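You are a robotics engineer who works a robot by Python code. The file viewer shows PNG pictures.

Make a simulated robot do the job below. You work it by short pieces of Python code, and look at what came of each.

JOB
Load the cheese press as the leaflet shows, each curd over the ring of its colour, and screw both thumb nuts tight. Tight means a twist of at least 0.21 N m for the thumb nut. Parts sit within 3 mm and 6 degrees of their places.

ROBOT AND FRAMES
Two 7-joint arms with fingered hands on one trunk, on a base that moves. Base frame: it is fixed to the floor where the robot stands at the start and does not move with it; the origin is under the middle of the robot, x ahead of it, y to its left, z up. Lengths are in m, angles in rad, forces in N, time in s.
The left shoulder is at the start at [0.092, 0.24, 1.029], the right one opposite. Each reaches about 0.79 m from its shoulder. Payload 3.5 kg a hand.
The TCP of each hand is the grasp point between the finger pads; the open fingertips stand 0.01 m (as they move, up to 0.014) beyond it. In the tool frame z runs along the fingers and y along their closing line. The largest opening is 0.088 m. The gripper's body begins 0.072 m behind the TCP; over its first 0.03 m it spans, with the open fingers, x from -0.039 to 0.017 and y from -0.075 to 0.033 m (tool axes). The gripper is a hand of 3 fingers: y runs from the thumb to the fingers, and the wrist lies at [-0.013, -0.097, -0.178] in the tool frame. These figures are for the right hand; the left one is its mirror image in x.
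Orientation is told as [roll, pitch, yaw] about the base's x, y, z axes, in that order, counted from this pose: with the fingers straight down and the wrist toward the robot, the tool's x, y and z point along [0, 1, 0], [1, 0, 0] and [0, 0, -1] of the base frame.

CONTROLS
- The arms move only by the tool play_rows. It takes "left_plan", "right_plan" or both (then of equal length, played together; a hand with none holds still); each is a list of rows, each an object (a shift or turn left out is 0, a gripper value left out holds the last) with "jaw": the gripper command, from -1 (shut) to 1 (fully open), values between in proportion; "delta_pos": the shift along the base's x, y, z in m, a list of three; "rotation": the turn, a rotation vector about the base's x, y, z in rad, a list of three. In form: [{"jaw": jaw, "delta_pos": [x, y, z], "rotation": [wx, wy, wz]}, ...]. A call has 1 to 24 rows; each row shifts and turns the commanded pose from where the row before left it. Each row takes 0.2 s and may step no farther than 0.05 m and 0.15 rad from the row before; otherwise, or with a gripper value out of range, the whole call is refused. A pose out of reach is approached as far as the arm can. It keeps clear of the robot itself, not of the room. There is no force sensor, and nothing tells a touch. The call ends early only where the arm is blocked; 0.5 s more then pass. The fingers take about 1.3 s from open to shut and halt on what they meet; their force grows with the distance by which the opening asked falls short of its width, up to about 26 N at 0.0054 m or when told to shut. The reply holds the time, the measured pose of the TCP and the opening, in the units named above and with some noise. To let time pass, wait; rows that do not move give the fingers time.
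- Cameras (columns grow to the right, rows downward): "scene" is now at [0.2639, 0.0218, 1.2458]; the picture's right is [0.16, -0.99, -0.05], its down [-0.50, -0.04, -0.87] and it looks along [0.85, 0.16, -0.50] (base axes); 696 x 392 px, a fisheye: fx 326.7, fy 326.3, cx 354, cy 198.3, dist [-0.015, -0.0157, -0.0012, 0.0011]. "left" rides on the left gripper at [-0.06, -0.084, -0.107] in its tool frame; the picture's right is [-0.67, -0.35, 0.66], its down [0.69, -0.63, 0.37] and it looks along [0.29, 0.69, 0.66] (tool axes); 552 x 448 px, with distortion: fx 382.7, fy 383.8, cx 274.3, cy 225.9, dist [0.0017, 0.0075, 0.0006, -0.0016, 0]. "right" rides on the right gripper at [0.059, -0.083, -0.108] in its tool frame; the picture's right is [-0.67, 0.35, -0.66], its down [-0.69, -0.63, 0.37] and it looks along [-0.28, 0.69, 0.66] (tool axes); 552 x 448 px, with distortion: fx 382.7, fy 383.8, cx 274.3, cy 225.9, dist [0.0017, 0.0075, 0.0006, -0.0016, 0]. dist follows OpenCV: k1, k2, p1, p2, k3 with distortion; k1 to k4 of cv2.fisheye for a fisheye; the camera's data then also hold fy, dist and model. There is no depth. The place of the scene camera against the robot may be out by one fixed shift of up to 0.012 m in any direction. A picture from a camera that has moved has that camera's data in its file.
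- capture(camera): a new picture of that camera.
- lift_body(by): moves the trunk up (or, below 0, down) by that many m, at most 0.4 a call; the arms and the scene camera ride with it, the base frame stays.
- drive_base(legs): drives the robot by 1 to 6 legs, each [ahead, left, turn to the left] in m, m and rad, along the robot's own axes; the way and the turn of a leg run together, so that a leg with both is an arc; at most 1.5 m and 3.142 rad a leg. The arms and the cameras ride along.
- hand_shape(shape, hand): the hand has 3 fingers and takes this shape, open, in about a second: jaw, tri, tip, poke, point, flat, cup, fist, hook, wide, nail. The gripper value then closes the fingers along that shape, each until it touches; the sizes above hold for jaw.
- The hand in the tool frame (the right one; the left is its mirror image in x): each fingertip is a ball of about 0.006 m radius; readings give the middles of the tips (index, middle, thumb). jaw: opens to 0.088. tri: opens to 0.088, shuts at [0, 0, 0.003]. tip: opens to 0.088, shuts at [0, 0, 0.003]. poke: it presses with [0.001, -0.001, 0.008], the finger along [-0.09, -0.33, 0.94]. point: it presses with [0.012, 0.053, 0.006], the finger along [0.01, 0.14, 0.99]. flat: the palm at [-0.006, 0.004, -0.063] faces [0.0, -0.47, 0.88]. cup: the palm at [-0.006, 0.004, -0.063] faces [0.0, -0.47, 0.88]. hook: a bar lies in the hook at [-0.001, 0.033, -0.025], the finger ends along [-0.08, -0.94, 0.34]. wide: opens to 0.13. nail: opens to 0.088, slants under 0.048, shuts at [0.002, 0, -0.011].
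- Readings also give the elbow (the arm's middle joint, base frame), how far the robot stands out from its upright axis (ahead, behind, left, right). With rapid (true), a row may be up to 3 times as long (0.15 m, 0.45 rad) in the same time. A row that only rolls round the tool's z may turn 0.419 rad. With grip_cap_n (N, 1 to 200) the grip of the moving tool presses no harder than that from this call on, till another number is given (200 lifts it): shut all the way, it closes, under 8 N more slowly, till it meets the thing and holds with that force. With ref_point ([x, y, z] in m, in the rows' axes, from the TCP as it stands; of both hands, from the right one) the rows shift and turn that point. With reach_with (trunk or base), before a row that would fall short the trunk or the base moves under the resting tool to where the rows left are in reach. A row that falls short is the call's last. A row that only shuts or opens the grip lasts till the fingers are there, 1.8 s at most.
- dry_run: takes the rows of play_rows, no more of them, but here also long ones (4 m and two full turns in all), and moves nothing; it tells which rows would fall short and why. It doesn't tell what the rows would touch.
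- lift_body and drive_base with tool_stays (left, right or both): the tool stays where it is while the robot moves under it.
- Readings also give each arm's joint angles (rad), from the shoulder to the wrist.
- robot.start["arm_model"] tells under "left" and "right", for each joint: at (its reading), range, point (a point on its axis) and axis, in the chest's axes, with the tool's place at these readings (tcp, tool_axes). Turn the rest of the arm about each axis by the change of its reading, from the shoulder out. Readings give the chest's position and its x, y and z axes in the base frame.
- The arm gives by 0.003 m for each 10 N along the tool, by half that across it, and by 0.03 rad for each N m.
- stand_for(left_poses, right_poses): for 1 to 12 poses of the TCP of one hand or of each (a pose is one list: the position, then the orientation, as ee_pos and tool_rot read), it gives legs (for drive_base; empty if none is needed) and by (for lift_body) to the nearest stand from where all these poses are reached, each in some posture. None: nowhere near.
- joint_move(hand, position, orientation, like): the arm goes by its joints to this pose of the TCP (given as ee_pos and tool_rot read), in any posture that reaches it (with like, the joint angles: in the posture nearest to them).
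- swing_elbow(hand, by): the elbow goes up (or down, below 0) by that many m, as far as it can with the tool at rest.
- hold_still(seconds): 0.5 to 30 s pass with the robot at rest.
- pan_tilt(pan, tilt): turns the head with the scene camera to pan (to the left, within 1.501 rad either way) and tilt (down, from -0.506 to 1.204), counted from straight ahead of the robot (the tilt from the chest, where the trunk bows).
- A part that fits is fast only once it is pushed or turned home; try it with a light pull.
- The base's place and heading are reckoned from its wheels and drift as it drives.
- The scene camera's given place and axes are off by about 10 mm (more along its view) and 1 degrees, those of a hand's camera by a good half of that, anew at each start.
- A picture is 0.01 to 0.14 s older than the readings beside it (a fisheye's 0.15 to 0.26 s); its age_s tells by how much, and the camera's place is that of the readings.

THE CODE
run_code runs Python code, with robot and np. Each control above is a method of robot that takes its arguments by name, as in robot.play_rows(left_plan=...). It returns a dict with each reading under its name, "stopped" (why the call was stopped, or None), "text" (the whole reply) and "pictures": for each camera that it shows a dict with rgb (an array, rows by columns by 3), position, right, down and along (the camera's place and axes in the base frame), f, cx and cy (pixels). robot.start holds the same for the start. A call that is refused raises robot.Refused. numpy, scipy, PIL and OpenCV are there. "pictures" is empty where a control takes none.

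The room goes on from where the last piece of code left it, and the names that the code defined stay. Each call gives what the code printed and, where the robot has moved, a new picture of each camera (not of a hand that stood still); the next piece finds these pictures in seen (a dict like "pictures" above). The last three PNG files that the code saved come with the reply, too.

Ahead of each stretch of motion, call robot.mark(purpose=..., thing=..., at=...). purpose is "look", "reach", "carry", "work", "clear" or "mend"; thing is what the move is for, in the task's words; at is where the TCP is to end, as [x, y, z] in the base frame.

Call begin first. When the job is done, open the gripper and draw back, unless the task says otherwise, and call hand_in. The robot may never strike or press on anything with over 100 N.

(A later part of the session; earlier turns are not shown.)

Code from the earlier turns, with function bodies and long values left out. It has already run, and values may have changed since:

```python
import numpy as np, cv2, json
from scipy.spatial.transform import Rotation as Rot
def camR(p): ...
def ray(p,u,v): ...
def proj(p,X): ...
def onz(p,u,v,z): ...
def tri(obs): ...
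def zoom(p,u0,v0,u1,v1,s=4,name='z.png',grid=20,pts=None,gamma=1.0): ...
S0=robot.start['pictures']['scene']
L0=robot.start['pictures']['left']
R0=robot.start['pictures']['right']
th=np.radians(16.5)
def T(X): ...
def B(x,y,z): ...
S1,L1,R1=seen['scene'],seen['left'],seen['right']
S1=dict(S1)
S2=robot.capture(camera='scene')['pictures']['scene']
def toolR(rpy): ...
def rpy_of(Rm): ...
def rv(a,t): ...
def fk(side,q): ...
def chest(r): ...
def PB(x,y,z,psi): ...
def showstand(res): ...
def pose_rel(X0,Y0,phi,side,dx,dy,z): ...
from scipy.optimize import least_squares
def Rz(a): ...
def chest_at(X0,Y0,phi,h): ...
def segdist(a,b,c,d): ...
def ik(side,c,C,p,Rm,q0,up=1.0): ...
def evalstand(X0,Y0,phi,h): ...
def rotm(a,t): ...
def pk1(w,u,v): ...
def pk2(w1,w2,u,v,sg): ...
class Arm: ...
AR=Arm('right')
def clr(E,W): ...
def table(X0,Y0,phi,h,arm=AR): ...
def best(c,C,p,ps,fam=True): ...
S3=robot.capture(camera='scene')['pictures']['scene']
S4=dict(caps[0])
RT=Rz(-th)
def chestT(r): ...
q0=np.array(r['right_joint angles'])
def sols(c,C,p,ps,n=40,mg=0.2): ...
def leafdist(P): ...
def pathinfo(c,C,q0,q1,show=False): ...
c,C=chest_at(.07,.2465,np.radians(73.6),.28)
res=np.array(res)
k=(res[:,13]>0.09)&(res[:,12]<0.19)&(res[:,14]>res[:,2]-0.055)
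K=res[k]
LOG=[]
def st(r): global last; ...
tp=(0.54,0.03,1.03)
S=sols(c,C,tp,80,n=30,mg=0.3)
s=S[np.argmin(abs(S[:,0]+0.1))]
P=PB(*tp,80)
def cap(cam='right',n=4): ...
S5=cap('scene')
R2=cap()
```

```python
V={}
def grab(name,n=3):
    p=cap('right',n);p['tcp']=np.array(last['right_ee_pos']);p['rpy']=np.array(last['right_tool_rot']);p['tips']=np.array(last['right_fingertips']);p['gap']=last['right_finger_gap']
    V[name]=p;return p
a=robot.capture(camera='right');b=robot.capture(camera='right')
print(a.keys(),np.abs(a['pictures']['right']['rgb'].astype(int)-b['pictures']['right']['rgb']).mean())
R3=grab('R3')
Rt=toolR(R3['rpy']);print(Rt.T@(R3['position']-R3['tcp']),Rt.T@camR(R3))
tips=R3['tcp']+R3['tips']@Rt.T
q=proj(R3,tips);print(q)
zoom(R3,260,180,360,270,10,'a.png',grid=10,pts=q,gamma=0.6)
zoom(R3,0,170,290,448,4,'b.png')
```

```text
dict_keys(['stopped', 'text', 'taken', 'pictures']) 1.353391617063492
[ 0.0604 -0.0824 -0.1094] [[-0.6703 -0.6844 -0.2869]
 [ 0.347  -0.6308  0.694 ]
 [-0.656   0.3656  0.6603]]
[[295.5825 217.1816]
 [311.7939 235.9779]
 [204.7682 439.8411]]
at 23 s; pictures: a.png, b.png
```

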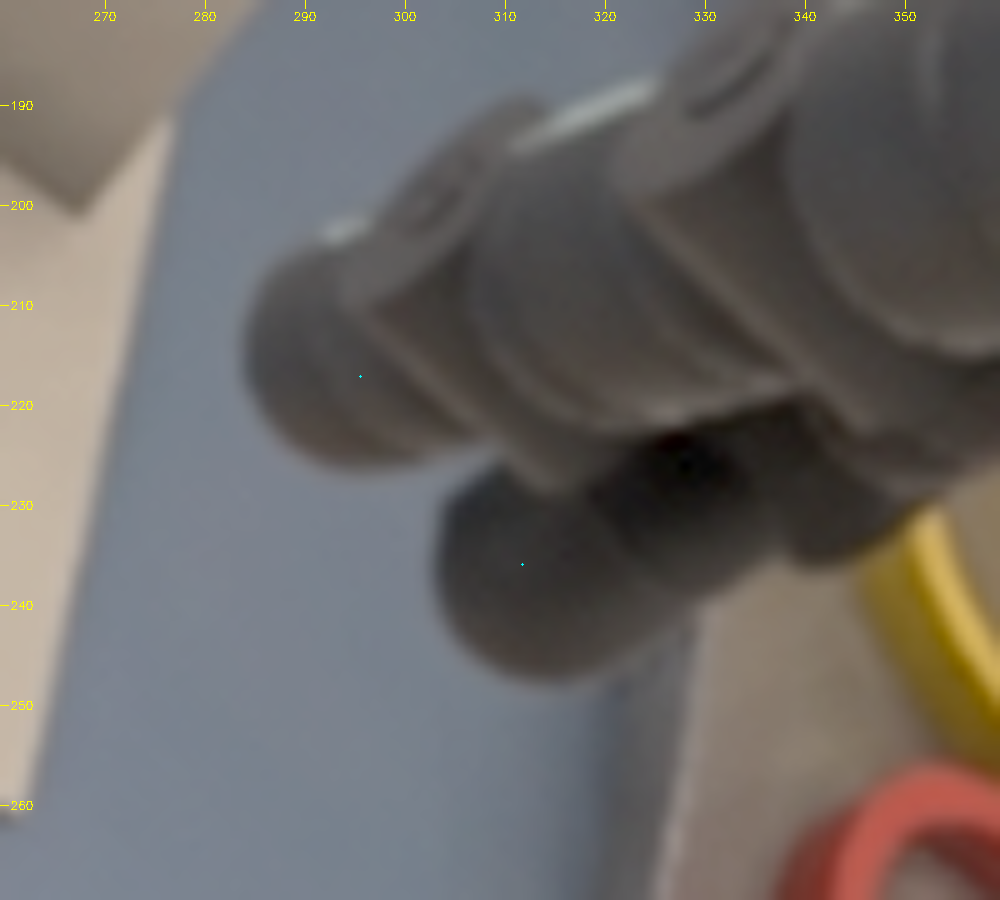

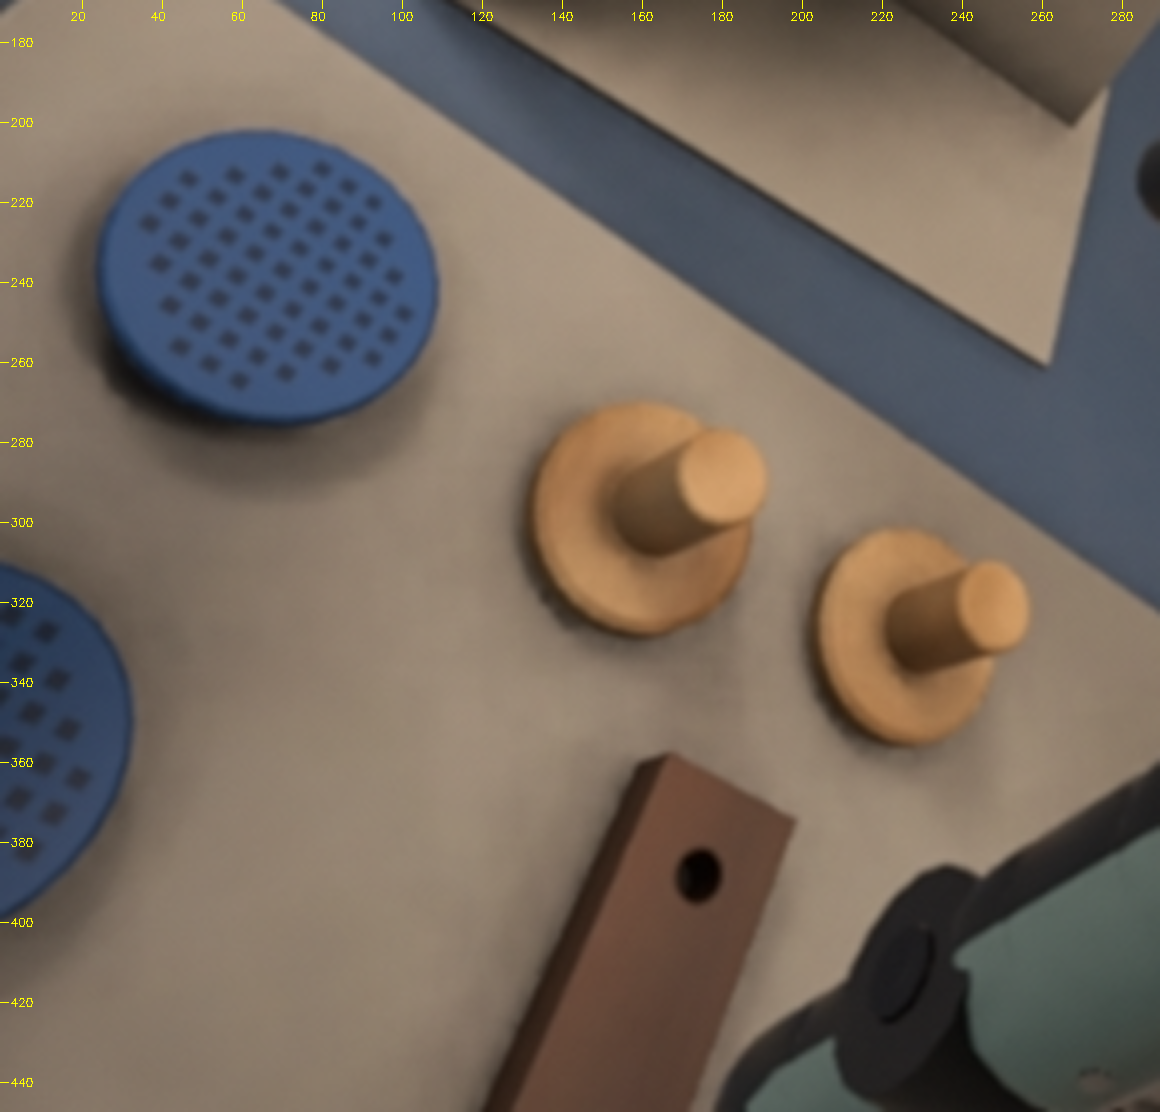

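```python
print('leaf BR',*[T(x) if i==0 else x for i,x in enumerate(tri([(R3,106,162),(R2,253,198)]))])
print('leaf TR',*[T(x) if i==0 else x for i,x in enumerate(tri([(R3,476,109),(R2,544,168)]))])
print('plate',*[T(x) if i==0 else x for i,x in enumerate(tri([(R3,261.5,261),(R2,352,269)]))])
print('sheet corner',*[T(x) if i==0 else x for i,x in enumerate(tri([(R3,32,146),(R2,215,189)]))])
print('mat1',*[T(x) if i==0 else x for i,x in enumerate(tri([(R3,67.5,237.5),(R2,249,257)]))])
print('fol1',*[T(x) if i==0 else x for i,x in enumerate(tri([(R3,180,288.5),(R2,322,293.5)]))])
print('mat1 L',*[T(x) if i==0 else x for i,x in enumerate(tri([(L0,355,223),(L1,442,285)]))])
print('mat3 R',*[T(x) if i==0 else x for i,x in enumerate(tri([(R0,43,50),(R1,0,158)]))])
print('nut R',*[T(x) if i==0 else x for i,x in enumerate(tri([(R0,81.5,20),(R1,29,128)]))])
zoom(R2,120,180,360,448,4,'a.png')
zoom(R3,300,100,480,330,5,'b.png')
```

```text
leaf BR [0.6183 0.2828 0.8186] [0.0004, 0.0004]
leaf TR [0.7872 0.3135 1.0827] [0.0006, 0.0006]
plate [0.8145 0.3    0.8144] [0.0009, 0.0009]
sheet corner [0.5677 0.25   0.8235] [0.0002, 0.0002]
mat1 [0.6304 0.1907 0.8362] [0.0002, 0.0002]
fol1 [0.7207 0.1901 0.8611] [0.0004, 0.0004]
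mat1 L [0.6167 0.1882 0.8426] [0.0008, 0.0008]
mat3 R [0.6168 0.0217 0.8422] [0.0008, 0.0008]
nut R [0.6726 0.0155 0.8493] [0.0022, 0.0022]
at 23 s; pictures: a.png, b.png
```

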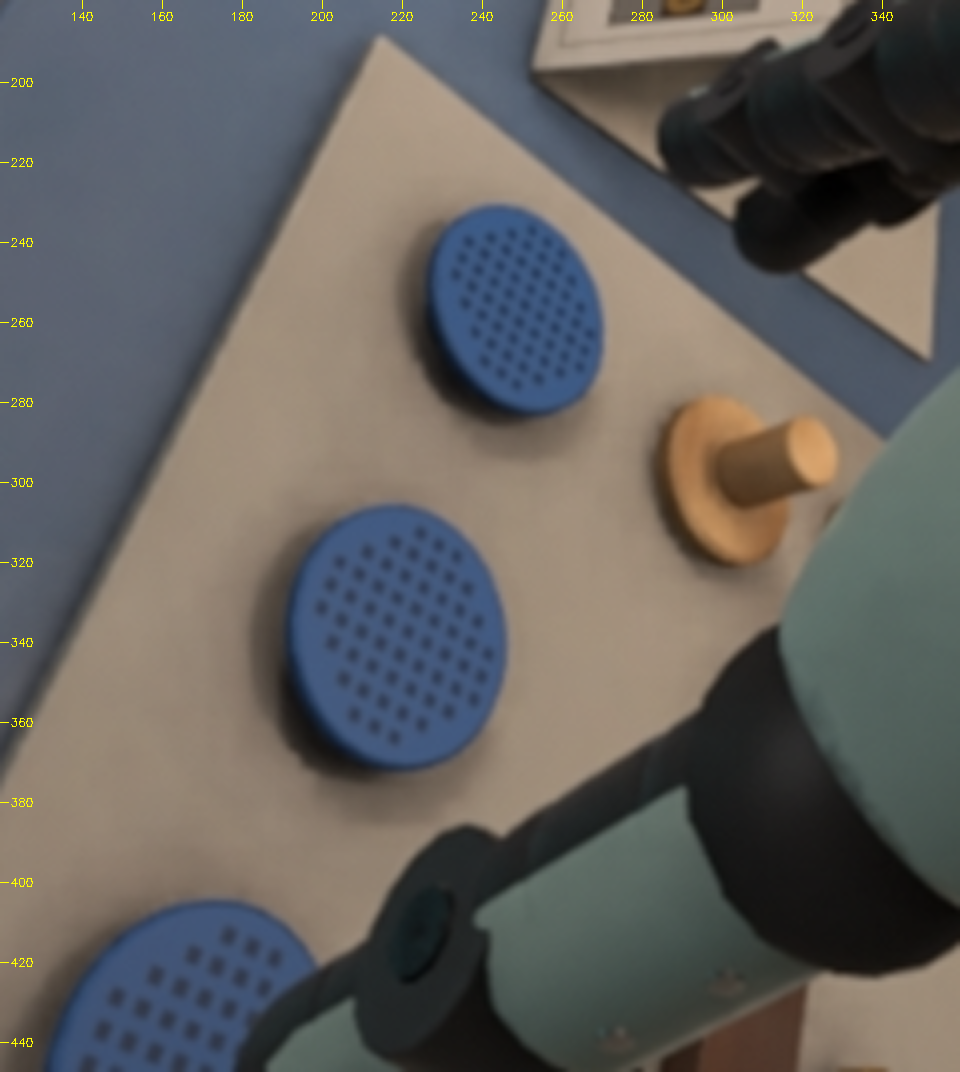

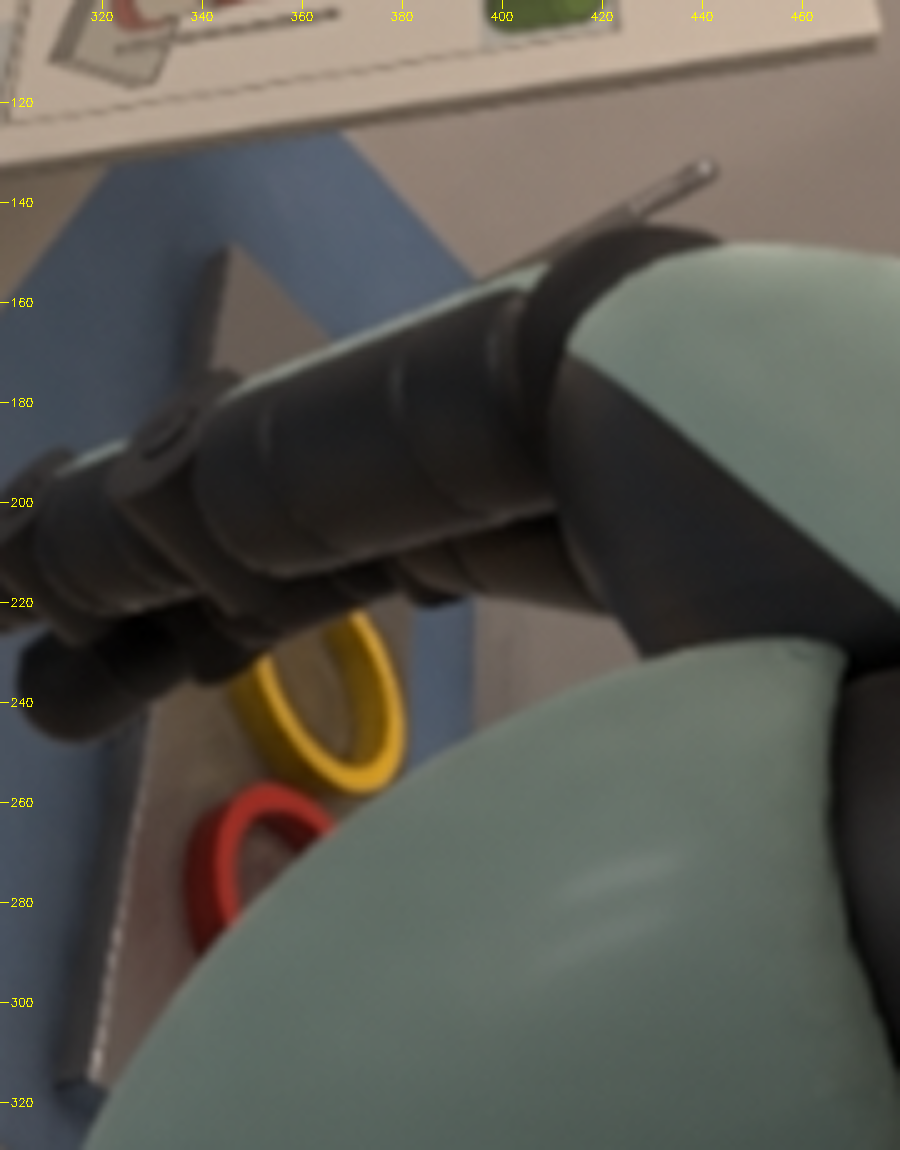

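```python
S6=cap('scene')
OB={
'shFL':dict(S0=(162,340),L0=(381,324),L1=(467,359),S1=(413.5,325),S2=(250,80),R2=(215,189),R3=(32,146)),
'shFR':dict(R0=(247,239),R1=(163,285),S2=(458,84)),
'leafBR':dict(S0=(155,319),L0=(318,318),L1=(415,354),S1=(413,308),R2=(253,198),R3=(106,162),S3=(549,362)),
'leafTR':dict(S0=(128.5,160),R3=(476,107),S5=(322.5,162),S3=(616,258)),
'leafTL':dict(S1=(310,161.5),S3=(496,190.5),S4=(146.5,138.5),S5=(157.5,173.5),S6=(162,219)),
'leafBL':dict(S1=(289,255),S3=(449,277),S4=(162.5,259),S5=(178,282),R2=(296,30),S2=(115,96)),
'plate':dict(S0=(174,258),L1=(314,284),S1=(439,265),R3=(261.5,261),R2=(352,269),S3=(584,326)),
'mat1':dict(S0=(193,309),L0=(355,223),L1=(442,285),S1=(446,314.5),R3=(67.5,237.5),R2=(249,256.5)),
'mat2':dict(S0=(241,308.5),L0=(418.5,128),L1=(489,218),S1=(479,329.5),R2=(219.5,338)),
'mat3':dict(S0=(292.5,309.5),L0=(495,30),R0=(43.5,48),S1=(511,346)),
'fol1':dict(S0=(199,267.5),L0=(281,175),L1=(379,244),S1=(462.5,286.5),R3=(180,288.5),R2=(322,293.5)),
'fol2':dict(S0=(203.5,244.5),L0=(244,163.5),L1=(341,228),S1=(468.5,270),R3=(247.5,321)),
'fol3':dict(S0=(358,300.5),R0=(159.5,120),R1=(86.5,204),S1=(552,360)),
'nut1':dict(S0=(274,244.5),L0=(319.5,58),L1=(398,145),S1=(516.5,292),R1=(37,51)),
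'nut2':dict(S0=(296.5,284),L0=(434.5,20),L1=(497,135),R0=(81.5,20),R1=(29,128),S1=(520,329)),
'holeL':dict(S0=(233.5,261.5),L0=(305.5,127),L1=(391,202),S1=(485.5,292),R3=(174.5,388.5)),
'holeR':dict(S0=(371.5,249.5),L1=(508,28),R1=(149,153),S1=(575.5,327)),
'rodR':dict(S0=(176,171),S1=(465.5,203),S3=(625.5,269),S5=(329,154)),
'rodL':dict(S5=(238.5,155),R3=(441,133),S6=(254,188.5),L1=(119,354)),
'red':dict(S0=(281.5,205.5),L0=(262.5,33),L1=(344,115),S1=(531,264)),
'yel':dict(S0=(364,260.5),R0=(203,81),R1=(128,164.5),S1=(567.5,335)),
'green':dict(R0=(251,173),R1=(164,235.5),S1=(591,368.5)),
'm1':dict(S0=(228,213),L0=(216,112),L1=(309,180),S1=(493,251.5)),
'm2':dict(S0=(317,213),L1=(398,71),R1=(121,61.5),S1=(554,282.5)),
'm3':dict(S0=(364,205),R0=(253,16.5),R1=(181,99.5),S1=(586,291)),
'w1':dict(S0=(285,234),L0=(310,47),L1=(385,130),R1=(64,47.5),S1=(526,286)),
'w2':dict(L1=(393,37),R1=(175,79),S1=(579,281)),
'slv1':dict(L1=(366,78.5),R1=(129.5,42.5),S0=(314.5,204.5)),
'slv2':dict(R0=(288,34),R1=(220,102),S0=(389.5,191.5),S1=(605.5,283.5)),
'pressFR':dict(S0=(192,230.5),S1=(457.5,249),L1=(287,244),S3=(605.5,315),R3=(319,316),S5=(336,201)),
'redring':dict(S0=(171.5,217.5),S1=(446,230)),
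}
PV=dict(S0=S0,S1=S1,S2=S2,S3=S3,S4=S4,S5=S5,S6=S6,L0=L0,L1=L1,R0=R0,R1=R1,R2=R2,R3=R3)
stand={k:0 for k in PV};stand.update(S4=1,S5=1,R2=1,S6=2,R3=2)
def adj(p,dm,ds):
    p=dict(p);Rm=camR(p);t=p['position']+Rm@dm[:3];Rm=Rm@cv2.Rodrigues(dm[3:6])[0]
    Z=Rz(ds[2]);c0=np.array([0.124,0.385,0]);t=Z@(t-c0)+c0+[ds[0],ds[1],0];Rm=Z@Rm
    p['position']=t;p['right'],p['down'],p['along']=Rm.T;return p
names=list(OB);X0=np.array([tri([(PV[v],*uv) for v,uv in OB[n].items()])[0] for n in names])
def unpack(x):
    dm={'S':x[0:6],'L':x[6:12],'R':x[12:18]};ds={0:x[18:21],1:x[21:24],2:np.zeros(3)}
    return {k:adj(p,dm[k[0]],ds[stand[k]]) for k,p in PV.items()},x[24:].reshape(-1,3)
idx={v:[(i,OB[n][v]) for i,n in enumerate(names) if v in OB[n]] for v in PV}
def fun(x):
    P,X=unpack(x);o=[]
    for v,l in idx.items(): o.append(((proj(P[v],X[[i for i,_ in l]])-np.array([uv for _,uv in l]))/0.7).ravel())
    o.append(x[:24]/np.r_[[.012]*3,[.015]*3,([.005]*3+[.008]*3)*2,.02,.02,.02,.008,.008,.008])
    o.append((proj(P['R3'],tips[:2])-np.array([[295.5,214.8],[314.5,236.3]])).ravel()/2)
    return np.concatenate(o)
s=least_squares(fun,np.r_[np.zeros(24),X0.ravel()],loss='soft_l1',x_scale=0.01)
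print(s.x[:24].reshape(-1,3));P,X=unpack(s.x);PT={}
for n,x in zip(names,X):
    PT[n]=T(x);print('%-8s'%n,T(x),{v:round(float(np.linalg.norm(proj(P[v],x)[0]-uv)),1) for v,uv in OB[n].items()})
```

```text
[[ 0.0016 -0.0062 -0.0085]
 [-0.0037  0.0127 -0.0018]
 [-0.0117  0.0044  0.0074]
 [ 0.0058 -0.0093  0.0139]
 [-0.0046 -0.0012  0.0027]
 [-0.0088  0.0213  0.0035]
 [ 0.004  -0.0008 -0.0171]
 [ 0.0005  0.0025 -0.0001]]
shFL     [0.5732 0.2488 0.8271] {'S0': 0.5, 'L0': 1.7, 'L1': 0.8, 'S1': 0.5, 'S2': 3.1, 'R2': 1.3, 'R3': 1.6}
shFR     [ 0.5557 -0.2499  0.8302] {'R0': 0.2, 'R1': 0.2, 'S2': 0.4}
leafBR   [0.6236 0.2788 0.8266] {'S0': 0.3, 'L0': 1.5, 'L1': 1.3, 'S1': 0.3, 'R2': 0.6, 'R3': 0.3, 'S3': 0.5}
leafTR   [0.773  0.2892 1.0875] {'S0': 0.7, 'R3': 0.1, 'S5': 0.2, 'S3': 1.4}
leafTL   [0.7387 0.706  1.0912] {'S1': 0.8, 'S3': 0.9, 'S4': 0.0, 'S5': 0.3, 'S6': 0.3}
leafBL   [0.5907 0.696  0.8312] {'S1': 0.2, 'S3': 0.3, 'S4': 0.2, 'S5': 0.5, 'R2': 1.1, 'S2': 3.3}
plate    [0.8146 0.2926 0.8247] {'S0': 1.0, 'L1': 0.2, 'S1': 0.1, 'R3': 0.4, 'R2': 0.9, 'S3': 0.6}
mat1     [0.6344 0.1912 0.8404] {'S0': 0.3, 'L0': 0.2, 'L1': 0.8, 'S1': 0.3, 'R3': 0.7, 'R2': 0.2}
mat2     [0.6314 0.0968 0.8398] {'S0': 0.4, 'L0': 0.1, 'L1': 0.3, 'S1': 0.3, 'R2': 0.2}
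mat3     [0.6186 0.0055 0.841 ] {'S0': 0.2, 'L0': 0.7, 'R0': 0.7, 'S1': 0.2}
fol1     [0.7209 0.1873 0.8684] {'S0': 0.9, 'L0': 0.5, 'L1': 0.7, 'S1': 0.3, 'R3': 0.4, 'R2': 0.9}
fol2     [0.791  0.1947 0.8678] {'S0': 0.9, 'L0': 0.5, 'L1': 0.6, 'S1': 0.4, 'R3': 0.3}
fol3     [ 0.5991 -0.1027  0.8673] {'S0': 0.4, 'R0': 0.1, 'R1': 0.1, 'S1': 0.2}
nut1     [0.8043 0.0439 0.8435] {'S0': 0.2, 'L0': 0.9, 'L1': 0.0, 'S1': 0.6, 'R1': 0.4}
nut2     [ 0.6785 -0.0031  0.8429] {'S0': 0.3, 'L0': 0.5, 'L1': 0.3, 'R0': 0.7, 'R1': 0.6, 'S1': 0.7}
holeL    [0.7586 0.1264 0.8443] {'S0': 0.4, 'L0': 0.5, 'L1': 0.3, 'S1': 0.1, 'R3': 0.5}
holeR    [ 0.7498 -0.1539  0.8436] {'S0': 0.2, 'L1': 0.0, 'R1': 0.1, 'S1': 0.3}
rodR     [0.96   0.285  0.9743] {'S0': 0.3, 'S1': 1.1, 'S3': 0.7, 'S5': 0.4}
rodL     [0.9576 0.5625 0.9792] {'S5': 0.4, 'R3': 0.0, 'S6': 0.6, 'L1': 0.2}
red      [0.9199 0.0289 0.8663] {'S0': 0.9, 'L0': 0.4, 'L1': 0.4, 'S1': 1.2}
yel      [ 0.6889 -0.1282  0.8682] {'S0': 1.0, 'R0': 0.3, 'R1': 0.2, 'S1': 0.2}
green    [ 0.608  -0.2129  0.8702] {'R0': 0.2, 'R1': 0.2, 'S1': 0.5}
m1       [0.8957 0.1543 0.878 ] {'S0': 0.1, 'L0': 0.1, 'L1': 0.1, 'S1': 0.2}
m2       [ 0.8507 -0.0528  0.8799] {'S0': 0.7, 'L1': 0.1, 'R1': 0.3, 'S1': 0.1}
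m3       [ 0.8643 -0.1598  0.878 ] {'S0': 0.2, 'R0': 0.3, 'R1': 0.3, 'S1': 0.2}
w1       [0.8527 0.0228 0.8329] {'S0': 0.1, 'L0': 0.4, 'L1': 0.3, 'R1': 0.0, 'S1': 0.4}
w2       [ 0.9551 -0.1463  0.8332] {'L1': 0.2, 'R1': 0.2, 'S1': 0.3}
slv1     [ 0.9351 -0.0493  0.8532] {'L1': 0.1, 'R1': 0.3, 'S0': 0.5}
slv2     [ 0.9633 -0.2414  0.8502] {'R0': 0.2, 'R1': 0.3, 'S0': 0.8, 'S1': 0.3}
pressFR  [0.9059 0.2664 0.835 ] {'S0': 0.7, 'S1': 1.1, 'L1': 0.4, 'S3': 0.2, 'R3': 0.8, 'S5': 0.3}
redring  [0.9526 0.3348 0.8517] {'S0': 0.6, 'S1': 0.7}
at 23 s; pictures: none, as the robot has not moved
```

```python
LT0,LT1,LB0=np.array([.775,.288,1.089]),np.array([.741,.706,1.091]),np.array([.6236,.279,.827])
print('wedge',T(onz(P['R3'],268,201,.829)),T(onz(P['R3'],200,152,.829)))
c,C=chestT(last);print(c,C)
def rowinfo(c,C,p,pss,lean=0):
    o=[]
    for ps in pss:
        S,W=AR.all(c,C,np.array(p),toolR([0,0,np.radians(ps)]),n=200)
        S=S[(S[:,4]>0)&(S[:,1]>0.5)&(S[:,2]<0.3)&(S[:,7]>0.15)]
        if len(S)==0:o.append('%4d: --      '%ps);continue
        k=clr(S[:,8:11],W);o.append('%4d: %3d/%3d '%(ps,100*S[:,7].max(),1000*k.max()))
    return ''.join(o)
TG=dict(green=(.958,.51,.857),yel=(.957,.424,.857),red=(.955,.338,.857),bar=(.959,.46,.93),nutL=(.958,.5625,.97),nutR=(.96,.285,.97),mat1=(.634,.191,.84),mat1up=(.66,.16,.92),mat3=(.619,.005,.84),gcurd=(.608,-.213,.86),fol3=(.6,-.1,.86),barp=(.755,.03,.84),m3=(.864,-.16,.87),slv2=(.963,-.241,.845))
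for dz in(0,-0.05,-0.1):
    print('trunk',dz)
    cc,CC=(c,C) if dz==0 else chest_at(.228,.333,np.radians(73.8),.28+dz)
    for n,p in TG.items(): print('%-6s'%n,rowinfo(cc,CC,p,(-45,-20,0,15,30,45,60,90)))
```

```text
wedge [0.7965 0.3715 0.829 ] [0.6935 0.3634 0.829 ]
[0.2215 0.3062 1.3296] [[ 0.2799 -0.96    0.0044]
 [ 0.9599  0.2799  0.0083]
 [-0.0091  0.0019  1.    ]]
trunk 0
green   -45:  44/ 49  -20:  85/ 62    0:  99/ 65   15: 103/ 70   30: 101/ 77   45:  94/ 84   60:  80/ 89   90: --      
yel     -45:  79/ 74  -20: 111/ 69    0: 111/ 68   15: 118/ 72   30: 116/ 78   45: 108/ 85   60:  95/ 92   90:  38/ 74 
red     -45:  73/ 77  -20:  91/ 66    0:  92/ 62   15:  95/ 66   30:  93/ 76   45: 108/ 91   60:  98/104   90:  44/ 88 
bar     -45:  73/115  -20: 113/101    0: 111/ 98   15: 110/102   30: 110/112   45: 109/123   60:  99/137   90:  81/151 
nutL    -45:  74/133  -20: 103/124    0: 119/121   15: 123/125   30: 123/135   45: 119/147   60: 109/161   90:  70/172 
nutR    -45:  58/126  -20:  57/108    0:  52/107   15:  28/118   30:  66/137   45:  70/160   60:  75/180   90:  90/200 
mat1    -45:  35/156  -20:  36/183    0:  38/199   15:  42/209   30:  46/215   45:  51/218   60:  57/217   90:  67/204 
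mat1up  -45: --       -20: --         0:  18/232   15:  23/244   30:  29/251   45:  36/255   60:  43/254   90:  55/239 
mat3    -45:  58/274  -20:  66/314    0:  72/338   15:  70/343   30:  68/346   45:  66/347   60:  66/347   90:  68/341 
gcurd   -45:  54/365  -20:  47/380    0:  40/396   15: --        30: --        45: --        60: --        90: --      
fol3    -45:  67/343  -20:  62/355    0:  57/361   15:  55/365   30:  53/368   45:  51/370   60:  49/372   90:  49/370 
barp    -45:  71/201  -20:  43/241    0:  76/274   15:  78/293   30:  76/304   45:  75/311   60:  74/316   90:  74/309 
m3      -45:  68/344  -20:  50/344    0: --        15: --        30: --        45: --        60: --        90: --      
slv2    -45: --       -20: --         0: --        15: --        30: --        45: --        60: --        90: --      
trunk -0.05
green   -45:  77/ 66  -20: 107/ 67    0: 118/ 69   15: 122/ 73   30: 120/ 79   45: 114/ 88   60: 101/ 95   90:  58/ 86 
yel     -45:  73/ 78  -20: 111/ 71    0: 105/ 69   15: 109/ 72   30: 106/ 79   45: 106/ 87   60: 102/ 95   90:  76/ 97 
red     -45:  71/ 78  -20:  80/ 66    0:  84/ 62   15:  86/ 64   30:  82/ 78   45:  93/ 95   60:  97/109   90:  78/108 
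bar     -45:  57/114  -20:  98/101    0: 100/ 98   15:  99/101   30:  97/110   45:  95/121   60:  91/134   90:  85/151 
nutL    -45:  62/134  -20:  88/124    0: 117/121   15: 113/125   30: 113/134   45: 119/146   60: 119/158   90:  86/172 
nutR    -45:  47/125  -20:  55/108    0:  51/107   15:  49/118   30:  51/137   45:  54/159   60:  59/177   90:  75/197 
mat1    -45:  19/156  -20:  18/183    0:  21/199   15:  25/209   30:  30/215   45:  35/218   60:  41/217   90:  52/204 
mat1up  -45: --       -20: --         0: --        15: --        30:  17/238   45:  24/240   60:  31/238   90:  44/225 
mat3    -45:  42/274  -20:  50/298    0:  60/307   15:  66/311   30:  64/312   45:  64/312   60:  64/311   90:  65/307 
gcurd   -45:  51/331  -20:  45/347    0:  39/364   15:  33/379   30: --        45: --        60: --        90: --      
fol3    -45:  60/310  -20:  58/320    0:  55/327   15:  52/331   30:  50/334   45:  49/337   60:  47/338   90:  48/335 
barp    -45:  60/201  -20:  51/239    0:  73/259   15:  76/270   30:  74/279   45:  73/284   60:  72/288   90:  73/289 
m3      -45:  68/297  -20:  60/309    0:  40/328   15: --        30: --        45: --        60: --        90: --      
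slv2    -45: --       -20: --         0: --        15: --        30: --        45: --        60: --        90: --      
trunk -0.1
green   -45:  58/ 76  -20: 100/ 72    0: 107/ 71   15: 105/ 75   30: 107/ 81   45: 109/ 90   60: 107/ 98   90:  91/103 
yel     -45:  54/ 81  -20:  98/ 71    0:  92/ 68   15:  89/ 71   30:  86/ 75   45:  85/ 85   60:  85/ 95   90:  91/106 
red     -45:  51/ 77  -20:  64/ 64    0:  62/ 60   15:  53/ 63   30:  59/ 80   45:  72/ 97   60:  76/111   90:  90/115 
bar     -45:  39/114  -20:  85/ 99    0:  86/ 96   15:  78/ 98   30:  68/107   45:  64/118   60:  64/121   90:  62/147 
nutL    -45:  36/135  -20:  72/123    0: 102/121   15:  99/124   30: 100/132   45: 105/142   60: 114/153   90:  92/136 
nutR    -45:  44/125  -20:  36/108    0:  33/107   15:  32/118   30:  34/137   45:  38/157   60:  43/174   90:  57/187 
mat1    -45: --       -20: --         0: --        15: --        30:  16/212   45:  22/209   60:  29/204   90:  40/188 
mat1up  -45: --       -20: --         0: --        15: --        30: --        45:  17/213   60:  24/216   90:  37/215 
mat3    -45:  31/240  -20:  40/256    0:  51/263   15:  60/265   30:  62/267   45:  60/267   60:  60/266   90:  62/260 
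gcurd   -45:  49/294  -20:  43/315    0:  37/334   15:  31/350   30: --        45: --        60: --        90: --      
fol3    -45:  58/265  -20:  55/278    0:  51/287   15:  49/293   30:  47/298   45:  46/301   60:  45/303   90:  45/299 
barp    -45:  48/181  -20:  53/206    0:  63/223   15:  72/232   30:  72/238   45:  70/243   60:  70/245   90:  70/246 
m3      -45:  65/251  -20:  57/265    0:  49/286   15: --        30: --        45: --        60: --        90: --      
slv2    -45: --       -20: --         0: --        15: --        30: --        45: --        60: --        90: --
at 23 s; pictures: none, as the robot has not moved
```

```python
def RP(psi,lean=0,pitch=0): return toolR([-np.radians(lean),np.radians(pitch),np.radians(psi)+th])
def jawv(w): return float(np.clip(w/0.044-1,-1,1))
def mkrows(wps,jaw=None,v=0.035,w=0.12,blend=0.03,start=None,ease=True,jaw_at=0):
    # wps: (x,y,z,psi[,lean[,pitch]]) in table axes
    p0,Rm0=(np.array(last['right_ee_pos']),toolR(last['right_tool_rot'])) if start is None else start
    Ps=[p0]+[B(*q[:3]) for q in wps];Rs=[Rm0]+[RP(*q[3:]) for q in wps]
    P=[];Q=[]
    for i in range(len(wps)):
        dr=Rot.from_matrix(Rs[i+1]@Rs[i].T).as_rotvec();n=max(2,int(max(np.linalg.norm(Ps[i+1]-Ps[i])/0.001,np.linalg.norm(dr)/0.004)))
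        for s in np.arange(n)/n: P.append(Ps[i]+s*(Ps[i+1]-Ps[i]));Q.append(Rot.from_rotvec(dr*s).as_matrix()@Rs[i])
    P.append(Ps[-1]);Q.append(Rs[-1]);P=np.array(P);N=len(P);k=int(blend/0.001)
    if len(wps)>1 and k>0:
        P=np.array([P[i-min(k,i,N-1-i):i+min(k,i,N-1-i)+1].mean(0) for i in range(N)])
    Q=Rot.from_matrix(np.array(Q));ds=np.maximum(np.linalg.norm(np.diff(P,axis=0),axis=1)/v,(Q[1:]*Q[:-1].inv()).magnitude()/w)+1e-9
    S=np.r_[0,np.cumsum(ds)];tot=S[-1]
    n=int(np.ceil(tot+(1.0 if ease and tot>1.5 else 0)));n=max(n,1);prof=np.ones(n)
    if ease and tot>1.5: prof[0]=prof[-1]=0.5
    cs=np.r_[0,np.cumsum(prof)]/prof.sum()*tot
    from scipy.spatial.transform import Slerp
    Pi=np.array([np.interp(cs,S,P[:,j]) for j in range(3)]).T;Qi=Slerp(S,Q)(np.clip(cs,0,S[-1]))
    rows=[]
    for i in range(n):
        d={'delta_pos':[float(x) for x in Pi[i+1]-Pi[i]],'rotation':[float(x) for x in (Qi[i+1]*Qi[i].inv()).as_rotvec()]}
        if jaw is not None and i>=min(jaw_at,n-1): d['jaw']=jawv(jaw)
        rows.append(d)
    return rows
def go(wps,purpose=None,thing=None,check=True,cap_n=None,**kw):
    rows=mkrows(wps,**kw)
    if check:
        t=robot.dry_run(right_plan=rows[:24])['text']
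        if 'short' in t.split('\n')[0] and 'would fall short' in t: print('DRY:',t);raise RuntimeError('short')
    if purpose: robot.mark(purpose=purpose,thing=thing,at=[float(x) for x in B(*wps[-1][:3])])
    ex={} if cap_n is None else {'grip_cap_n':cap_n}
    for i in range(0,len(rows),24):
        r=st(robot.play_rows(right_plan=rows[i:i+24],**ex))
        if r['stopped']: print(r['text']);raise RuntimeError('stopped')
    return r
rows=mkrows([(.634,.191,.91,75,3)],jaw=.076);print(len(rows),robot.dry_run(right_plan=rows)['text'])
go([(.634,.191,.91,75,3)],'reach','drainage mat',jaw=.076)
print(last['right_fingertips']);A1=grab('A1')
```

```text
6 every row is in reach
right fingertips at the last pose, as now bent (base frame): [[0.546, 0.41, 0.91], [0.56, 0.411, 0.91], [0.554, 0.311, 0.911]]
t 25.1 stop None TCP [0.634  0.188  0.9105] rp [-0.053 -0.004] psi 75.0 gap 0.0782 q [-0.082, 1.656, -1.948, 2.121, 1.384, 1.372, -0.981] E [0.745 0.173 1.333] clr 0.219
[[0.0047, 0.0403, 0.0044], [-0.0089, 0.0435, 0.0029], [-0.0001, -0.0455, 0.0037]]
at 25 s; pictures: scene, right
```

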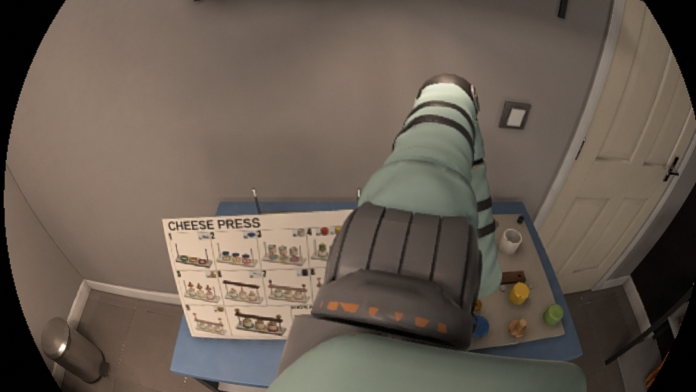

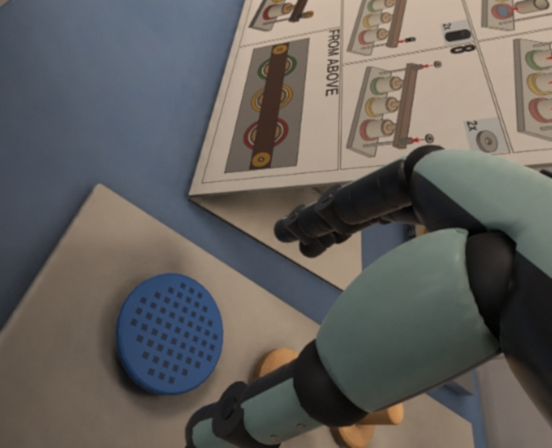

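```python
def mount(p,tcp,rpy):
    Rt=toolR(rpy);return Rt.T@(p['position']-np.array(tcp)),Rt.T@camR(p)
ms=[]
for nm,p,tcp,rpy in [('R0',R0,robot.start['right_ee_pos'],robot.start['right_tool_rot']),('R1',R1,[0.4056,-0.0121,1.2381],[-0.002,-0.002,0]),('R2',R2,[0.5083,0.1827,1.03],[0,.001,1.685]),('R3',R3,R3['tcp'],R3['rpy']),('A1',A1,A1['tcp'],A1['rpy']),('A1m',last['pictures'].get('right',A1),A1['tcp'],A1['rpy']),('seen',seen['right'],A1['tcp'],A1['rpy'])]:
    t,M=mount(p,tcp,rpy);ms.append((t,M));print(nm,t,Rot.from_matrix(M@ms[0][1].T).as_rotvec())
print(last['pictures'].keys())
zoom(A1,100,255,250,410,8,'a.png',grid=10)
zoom(A1,170,30,520,200,4,'b.png')
```

```text
R0 [ 0.0589 -0.0838 -0.1085] [-0.  0. -0.]
R1 [ 0.0599 -0.0857 -0.1095] [-0.0003 -0.0009 -0.0019]
R2 [ 0.0598 -0.0835 -0.1089] [-0.0029 -0.0025 -0.0024]
R3 [ 0.0604 -0.0824 -0.1094] [-0.0018 -0.003   0.0009]
A1 [ 0.0601 -0.0827 -0.108 ] [-0.0039 -0.0014 -0.0031]
A1m [ 0.0601 -0.0827 -0.108 ] [-0.0039 -0.0014 -0.0031]
seen [ 0.0601 -0.0827 -0.108 ] [-0.0039 -0.0014 -0.0031]
dict_keys([])
at 25 s; pictures: a.png, b.png
```

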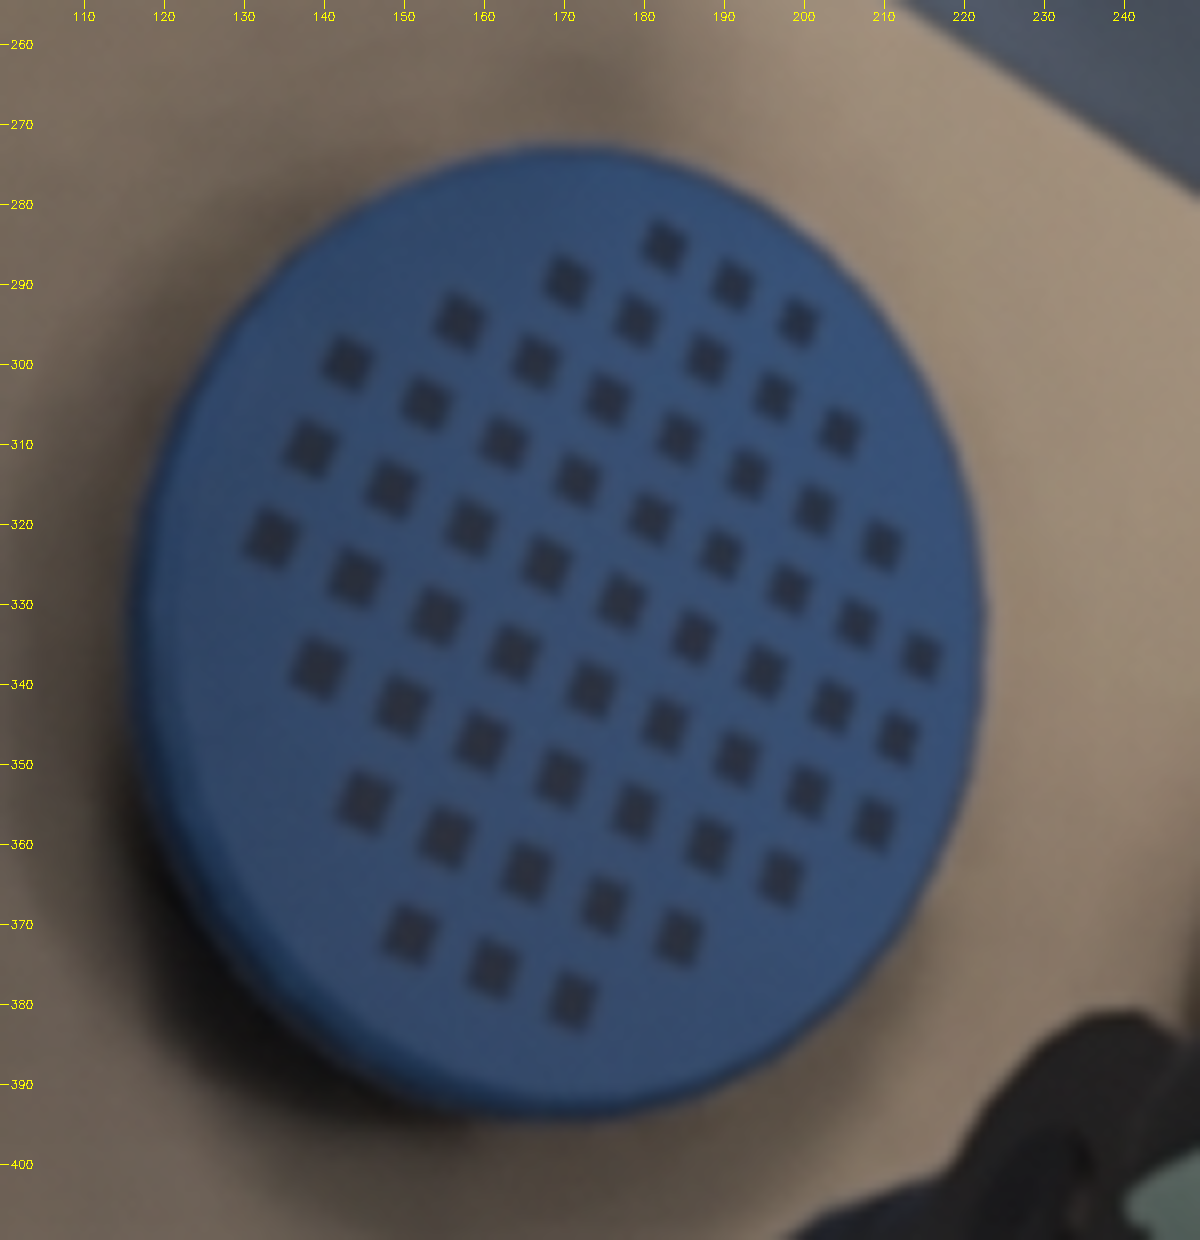

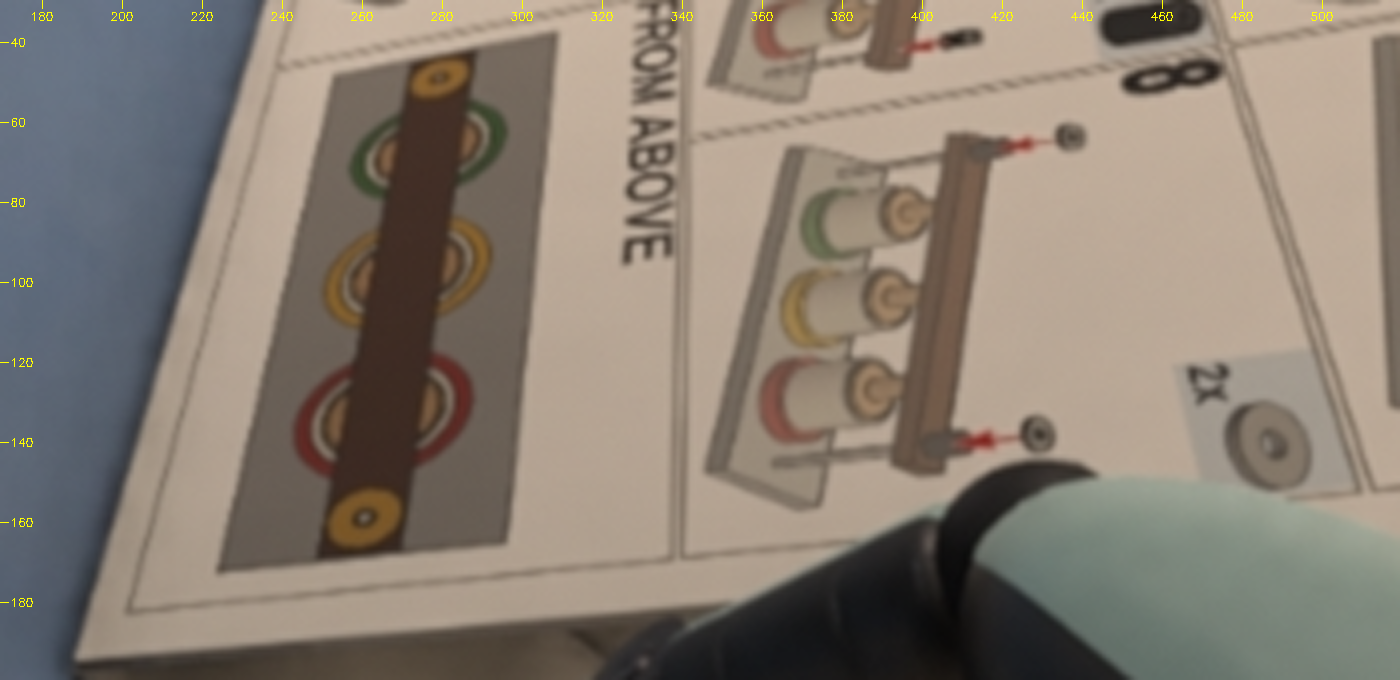

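```python
from scipy import ndimage as ndi
def dots(p,center,rad):
    im=p['rgb'].astype(float);g=im[...,2];bg=cv2.GaussianBlur(ndi.grey_closing(g,size=(11,11)),(0,0),1.5);d=(bg-g)/np.maximum(bg,10)
    bl=ndi.grey_closing(im[...,2]-im[...,0],size=(9,9))>0.3*bg
    bl=ndi.binary_erosion(bl,iterations=2)
    yy,xx=np.mgrid[:g.shape[0],:g.shape[1]];m=(d>0.2)&bl&((xx-center[0])**2+(yy-center[1])**2<rad**2)
    lab,n=ndi.label(m);o=[]
    for i in range(1,n+1):
        k=lab==i
        if 2<k.sum()<160: k=ndi.binary_dilation(k);w=np.clip(d[k]-0.08,0,1);o.append([(xx[k]*w).sum()/w.sum(),(yy[k]*w).sum()/w.sum()])
    return np.array(o)
GR=np.array([(i,j) for i in range(-4,5) for j in range(-4,5) if abs(i)+abs(j)<=5],float)
def gridfit(p,D,z):
    X=np.array([onz(p,u,v,z)[:2] for u,v in D]);c0=X[np.argmin(np.linalg.norm(X-X.mean(0),axis=1))]
    from scipy.spatial import cKDTree
    dd,ii=cKDTree(X).query(X,2);pit=np.median(dd[:,1]);e=X[ii[:,1]]-X;a=np.angle(np.exp(4j*np.arctan2(e[:,1],e[:,0])).mean())/4
    G=np.round((X-c0)@Rz(a)[:2,:2]/pit);return G,c0,pit,a
dmR=s.x[12:18].copy()
for nm,p,cc,rad in(('A1',A1,(172,332),62),('R3',R3,(67,238),42)):
    D=dots(p,cc,rad);G,c0,pit,a=gridfit(p,D,.84);p['D']=D;p['G']=G;print(nm,len(D),G.mean(0),T([*c0,.84]),pit,np.degrees(a),D[np.abs(G).sum(1)==0])
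zoom(A1,100,255,250,410,6,'a.png',grid=10,pts=A1['D'])
c1=A1['D'][np.abs(A1['G']).sum(1)==0][0];c3=R3['D'][np.abs(R3['G']).sum(1)==0][0]
for dm in(np.zeros(6),dmR):
    a,b=adj(A1,dm,np.zeros(3)),adj(R3,dm,np.zeros(3))
    for u,v in((c1,c3),((97,184.5),(32,146)),((188,195.5),(106,162))):
        x,e=tri([(a,*u),(b,*v)]);print(T(x),e)
```

```text
A1 57 [0. 0.] [0.6359 0.1898 0.84  ] 0.005558015791142609 15.599640648695143 [[177.2148 329.8198]]
R3 57 [0. 0.] [0.6316 0.1904 0.84  ] 0.005528818071524333 15.441130064189903 [[ 70.1951 237.1194]]
[0.6313 0.1863 0.8491] [0.0002, 0.0002]
[0.5699 0.2415 0.8355] [0.0004, 0.0004]
[0.6184 0.2739 0.8298] [0.0008, 0.0008]
[0.6351 0.1905 0.8421] [0.0008, 0.0008]
[0.5735 0.2512 0.8226] [0.0011, 0.0011]
[0.624  0.282  0.8206] [0.0012, 0.0012]
at 25 s; pictures: a.png
```

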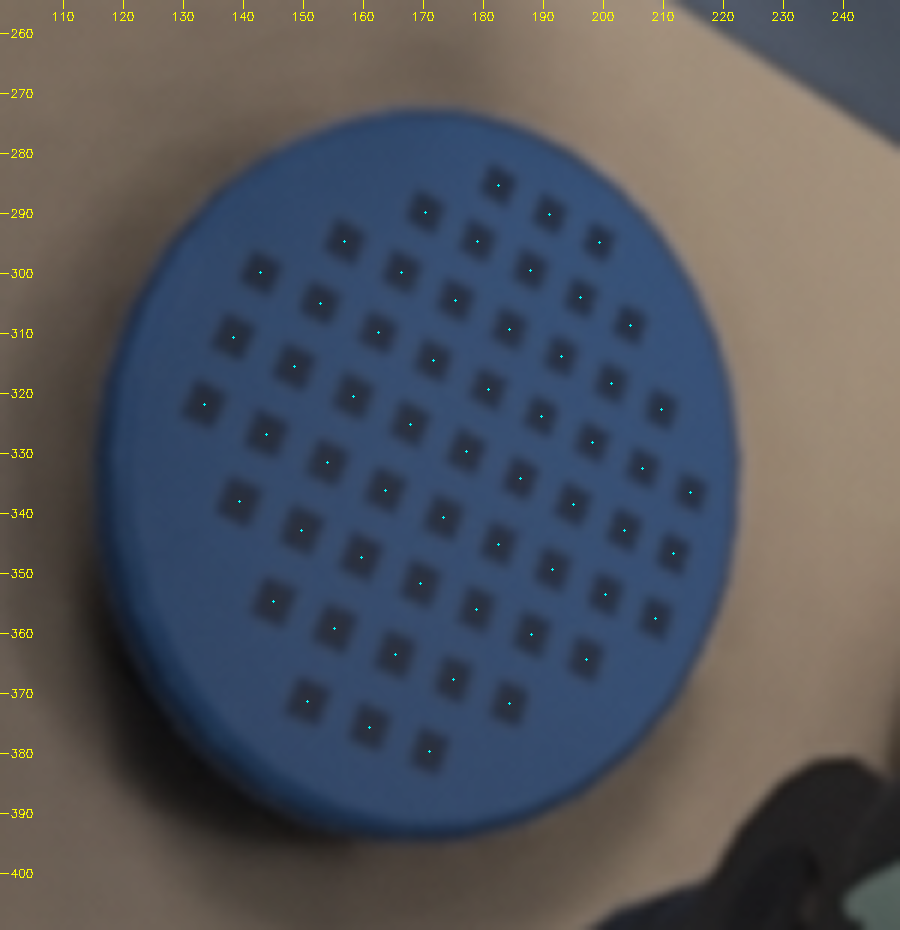

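```python
KR=np.array([[382.7,0,274.3],[0,383.8,225.9],[0,0,1]]);DR=np.array([0.0017,0.0075,0.0006,-0.0016,0.])
def pc(Xc):
    x=Xc[...,0]/Xc[...,2];y=Xc[...,1]/Xc[...,2];r2=x*x+y*y;f=1+DR[0]*r2+DR[1]*r2*r2
    return np.stack([KR[0,0]*(x*f+2*DR[2]*x*y+DR[3]*(r2+2*x*x))+KR[0,2],KR[1,1]*(y*f+DR[2]*(r2+2*y*y)+2*DR[3]*x*y)+KR[1,2]],-1)
def und(uv):
    q=cv2.undistortPoints(np.array(uv,float).reshape(-1,1,2),KR,DR).reshape(-1,2);d=np.c_[q,np.ones(len(q))];return d/np.linalg.norm(d,axis=1)[:,None]
def samp(im,P): return np.stack([ndi.map_coordinates(im[...,c].astype(float),[P[...,1],P[...,0]],order=1,mode='nearest') for c in range(3)],-1)
def edges(im,P,Nn,rng=3.0,thr=4,sig=0.5):
    im=cv2.GaussianBlur(im.astype(np.float32),(0,0),sig)
    ts=np.arange(-rng-1,rng+1.01,0.25);Q=P[:,None]+ts[None,:,None]*Nn[:,None];I=samp(im,Q)
    g=np.linalg.norm(I[:,6:]-I[:,:-6],axis=-1)/1.5;tt=ts[3:-3];k=g.argmax(1);out=[];ok=[]
    for i in range(len(P)):
        j=k[i];lo,hi=max(j-5,0),min(j+6,len(tt));w=np.clip(g[i,lo:hi]-0.6*g[i,j],0,None)
        out.append(P[i]+Nn[i]*(w@tt[lo:hi])/max(w.sum(),1e-9));ok.append(g[i,j]>thr and 0<j<len(tt)-1 and 1<P[i,0]<550 and 1<P[i,1]<446)
    return np.array(out),np.array(ok)
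def tipfit(p,c,a0,a1,r=12):
    c=np.array(c,float)
    for it in range(3):
        a=np.radians(np.linspace(a0,a1,25));Nn=np.c_[np.cos(a),np.sin(a)];E,ok=edges(p['rgb'],c+r*Nn,Nn,3,2);E=E[ok]
        f=least_squares(lambda x:np.linalg.norm(E-x[:2],axis=1)-x[2],[*c,r],loss='soft_l1',f_scale=0.3);c=f.x[:2];r=f.x[2]
    return c,r,E
es=[]
for p,cc,a0,a1 in((R3,(295.5,214.8),80,240),(R3,(314.5,236.3),70,220),(A1,(285,231),90,240),(A1,(310,245),80,190)):
    c_,r_,E=tipfit(p,cc,a0,a1);print(c_,r_);es.append(E)
print(proj(A1,A1['tcp']+A1['tips']@toolR(A1['rpy']).T))
zoom(A1,260,200,350,270,10,'a.png',grid=10,pts=np.vstack(es[2:]),gamma=0.6)
zoom(A1,170,380,270,448,10,'b.png',grid=10,gamma=0.6)
```

```text
[295.7738 214.6624] 11.943471574439052
[314.3923 236.0114] 11.72947119489291
[285.9232 229.7325] 12.416494018166294
[310.8823 245.1798] 12.125493260033414
[[287.9692 230.7306]
 [311.3358 244.9961]
 [208.4949 420.8994]]
at 25 s; pictures: a.png, b.png
```

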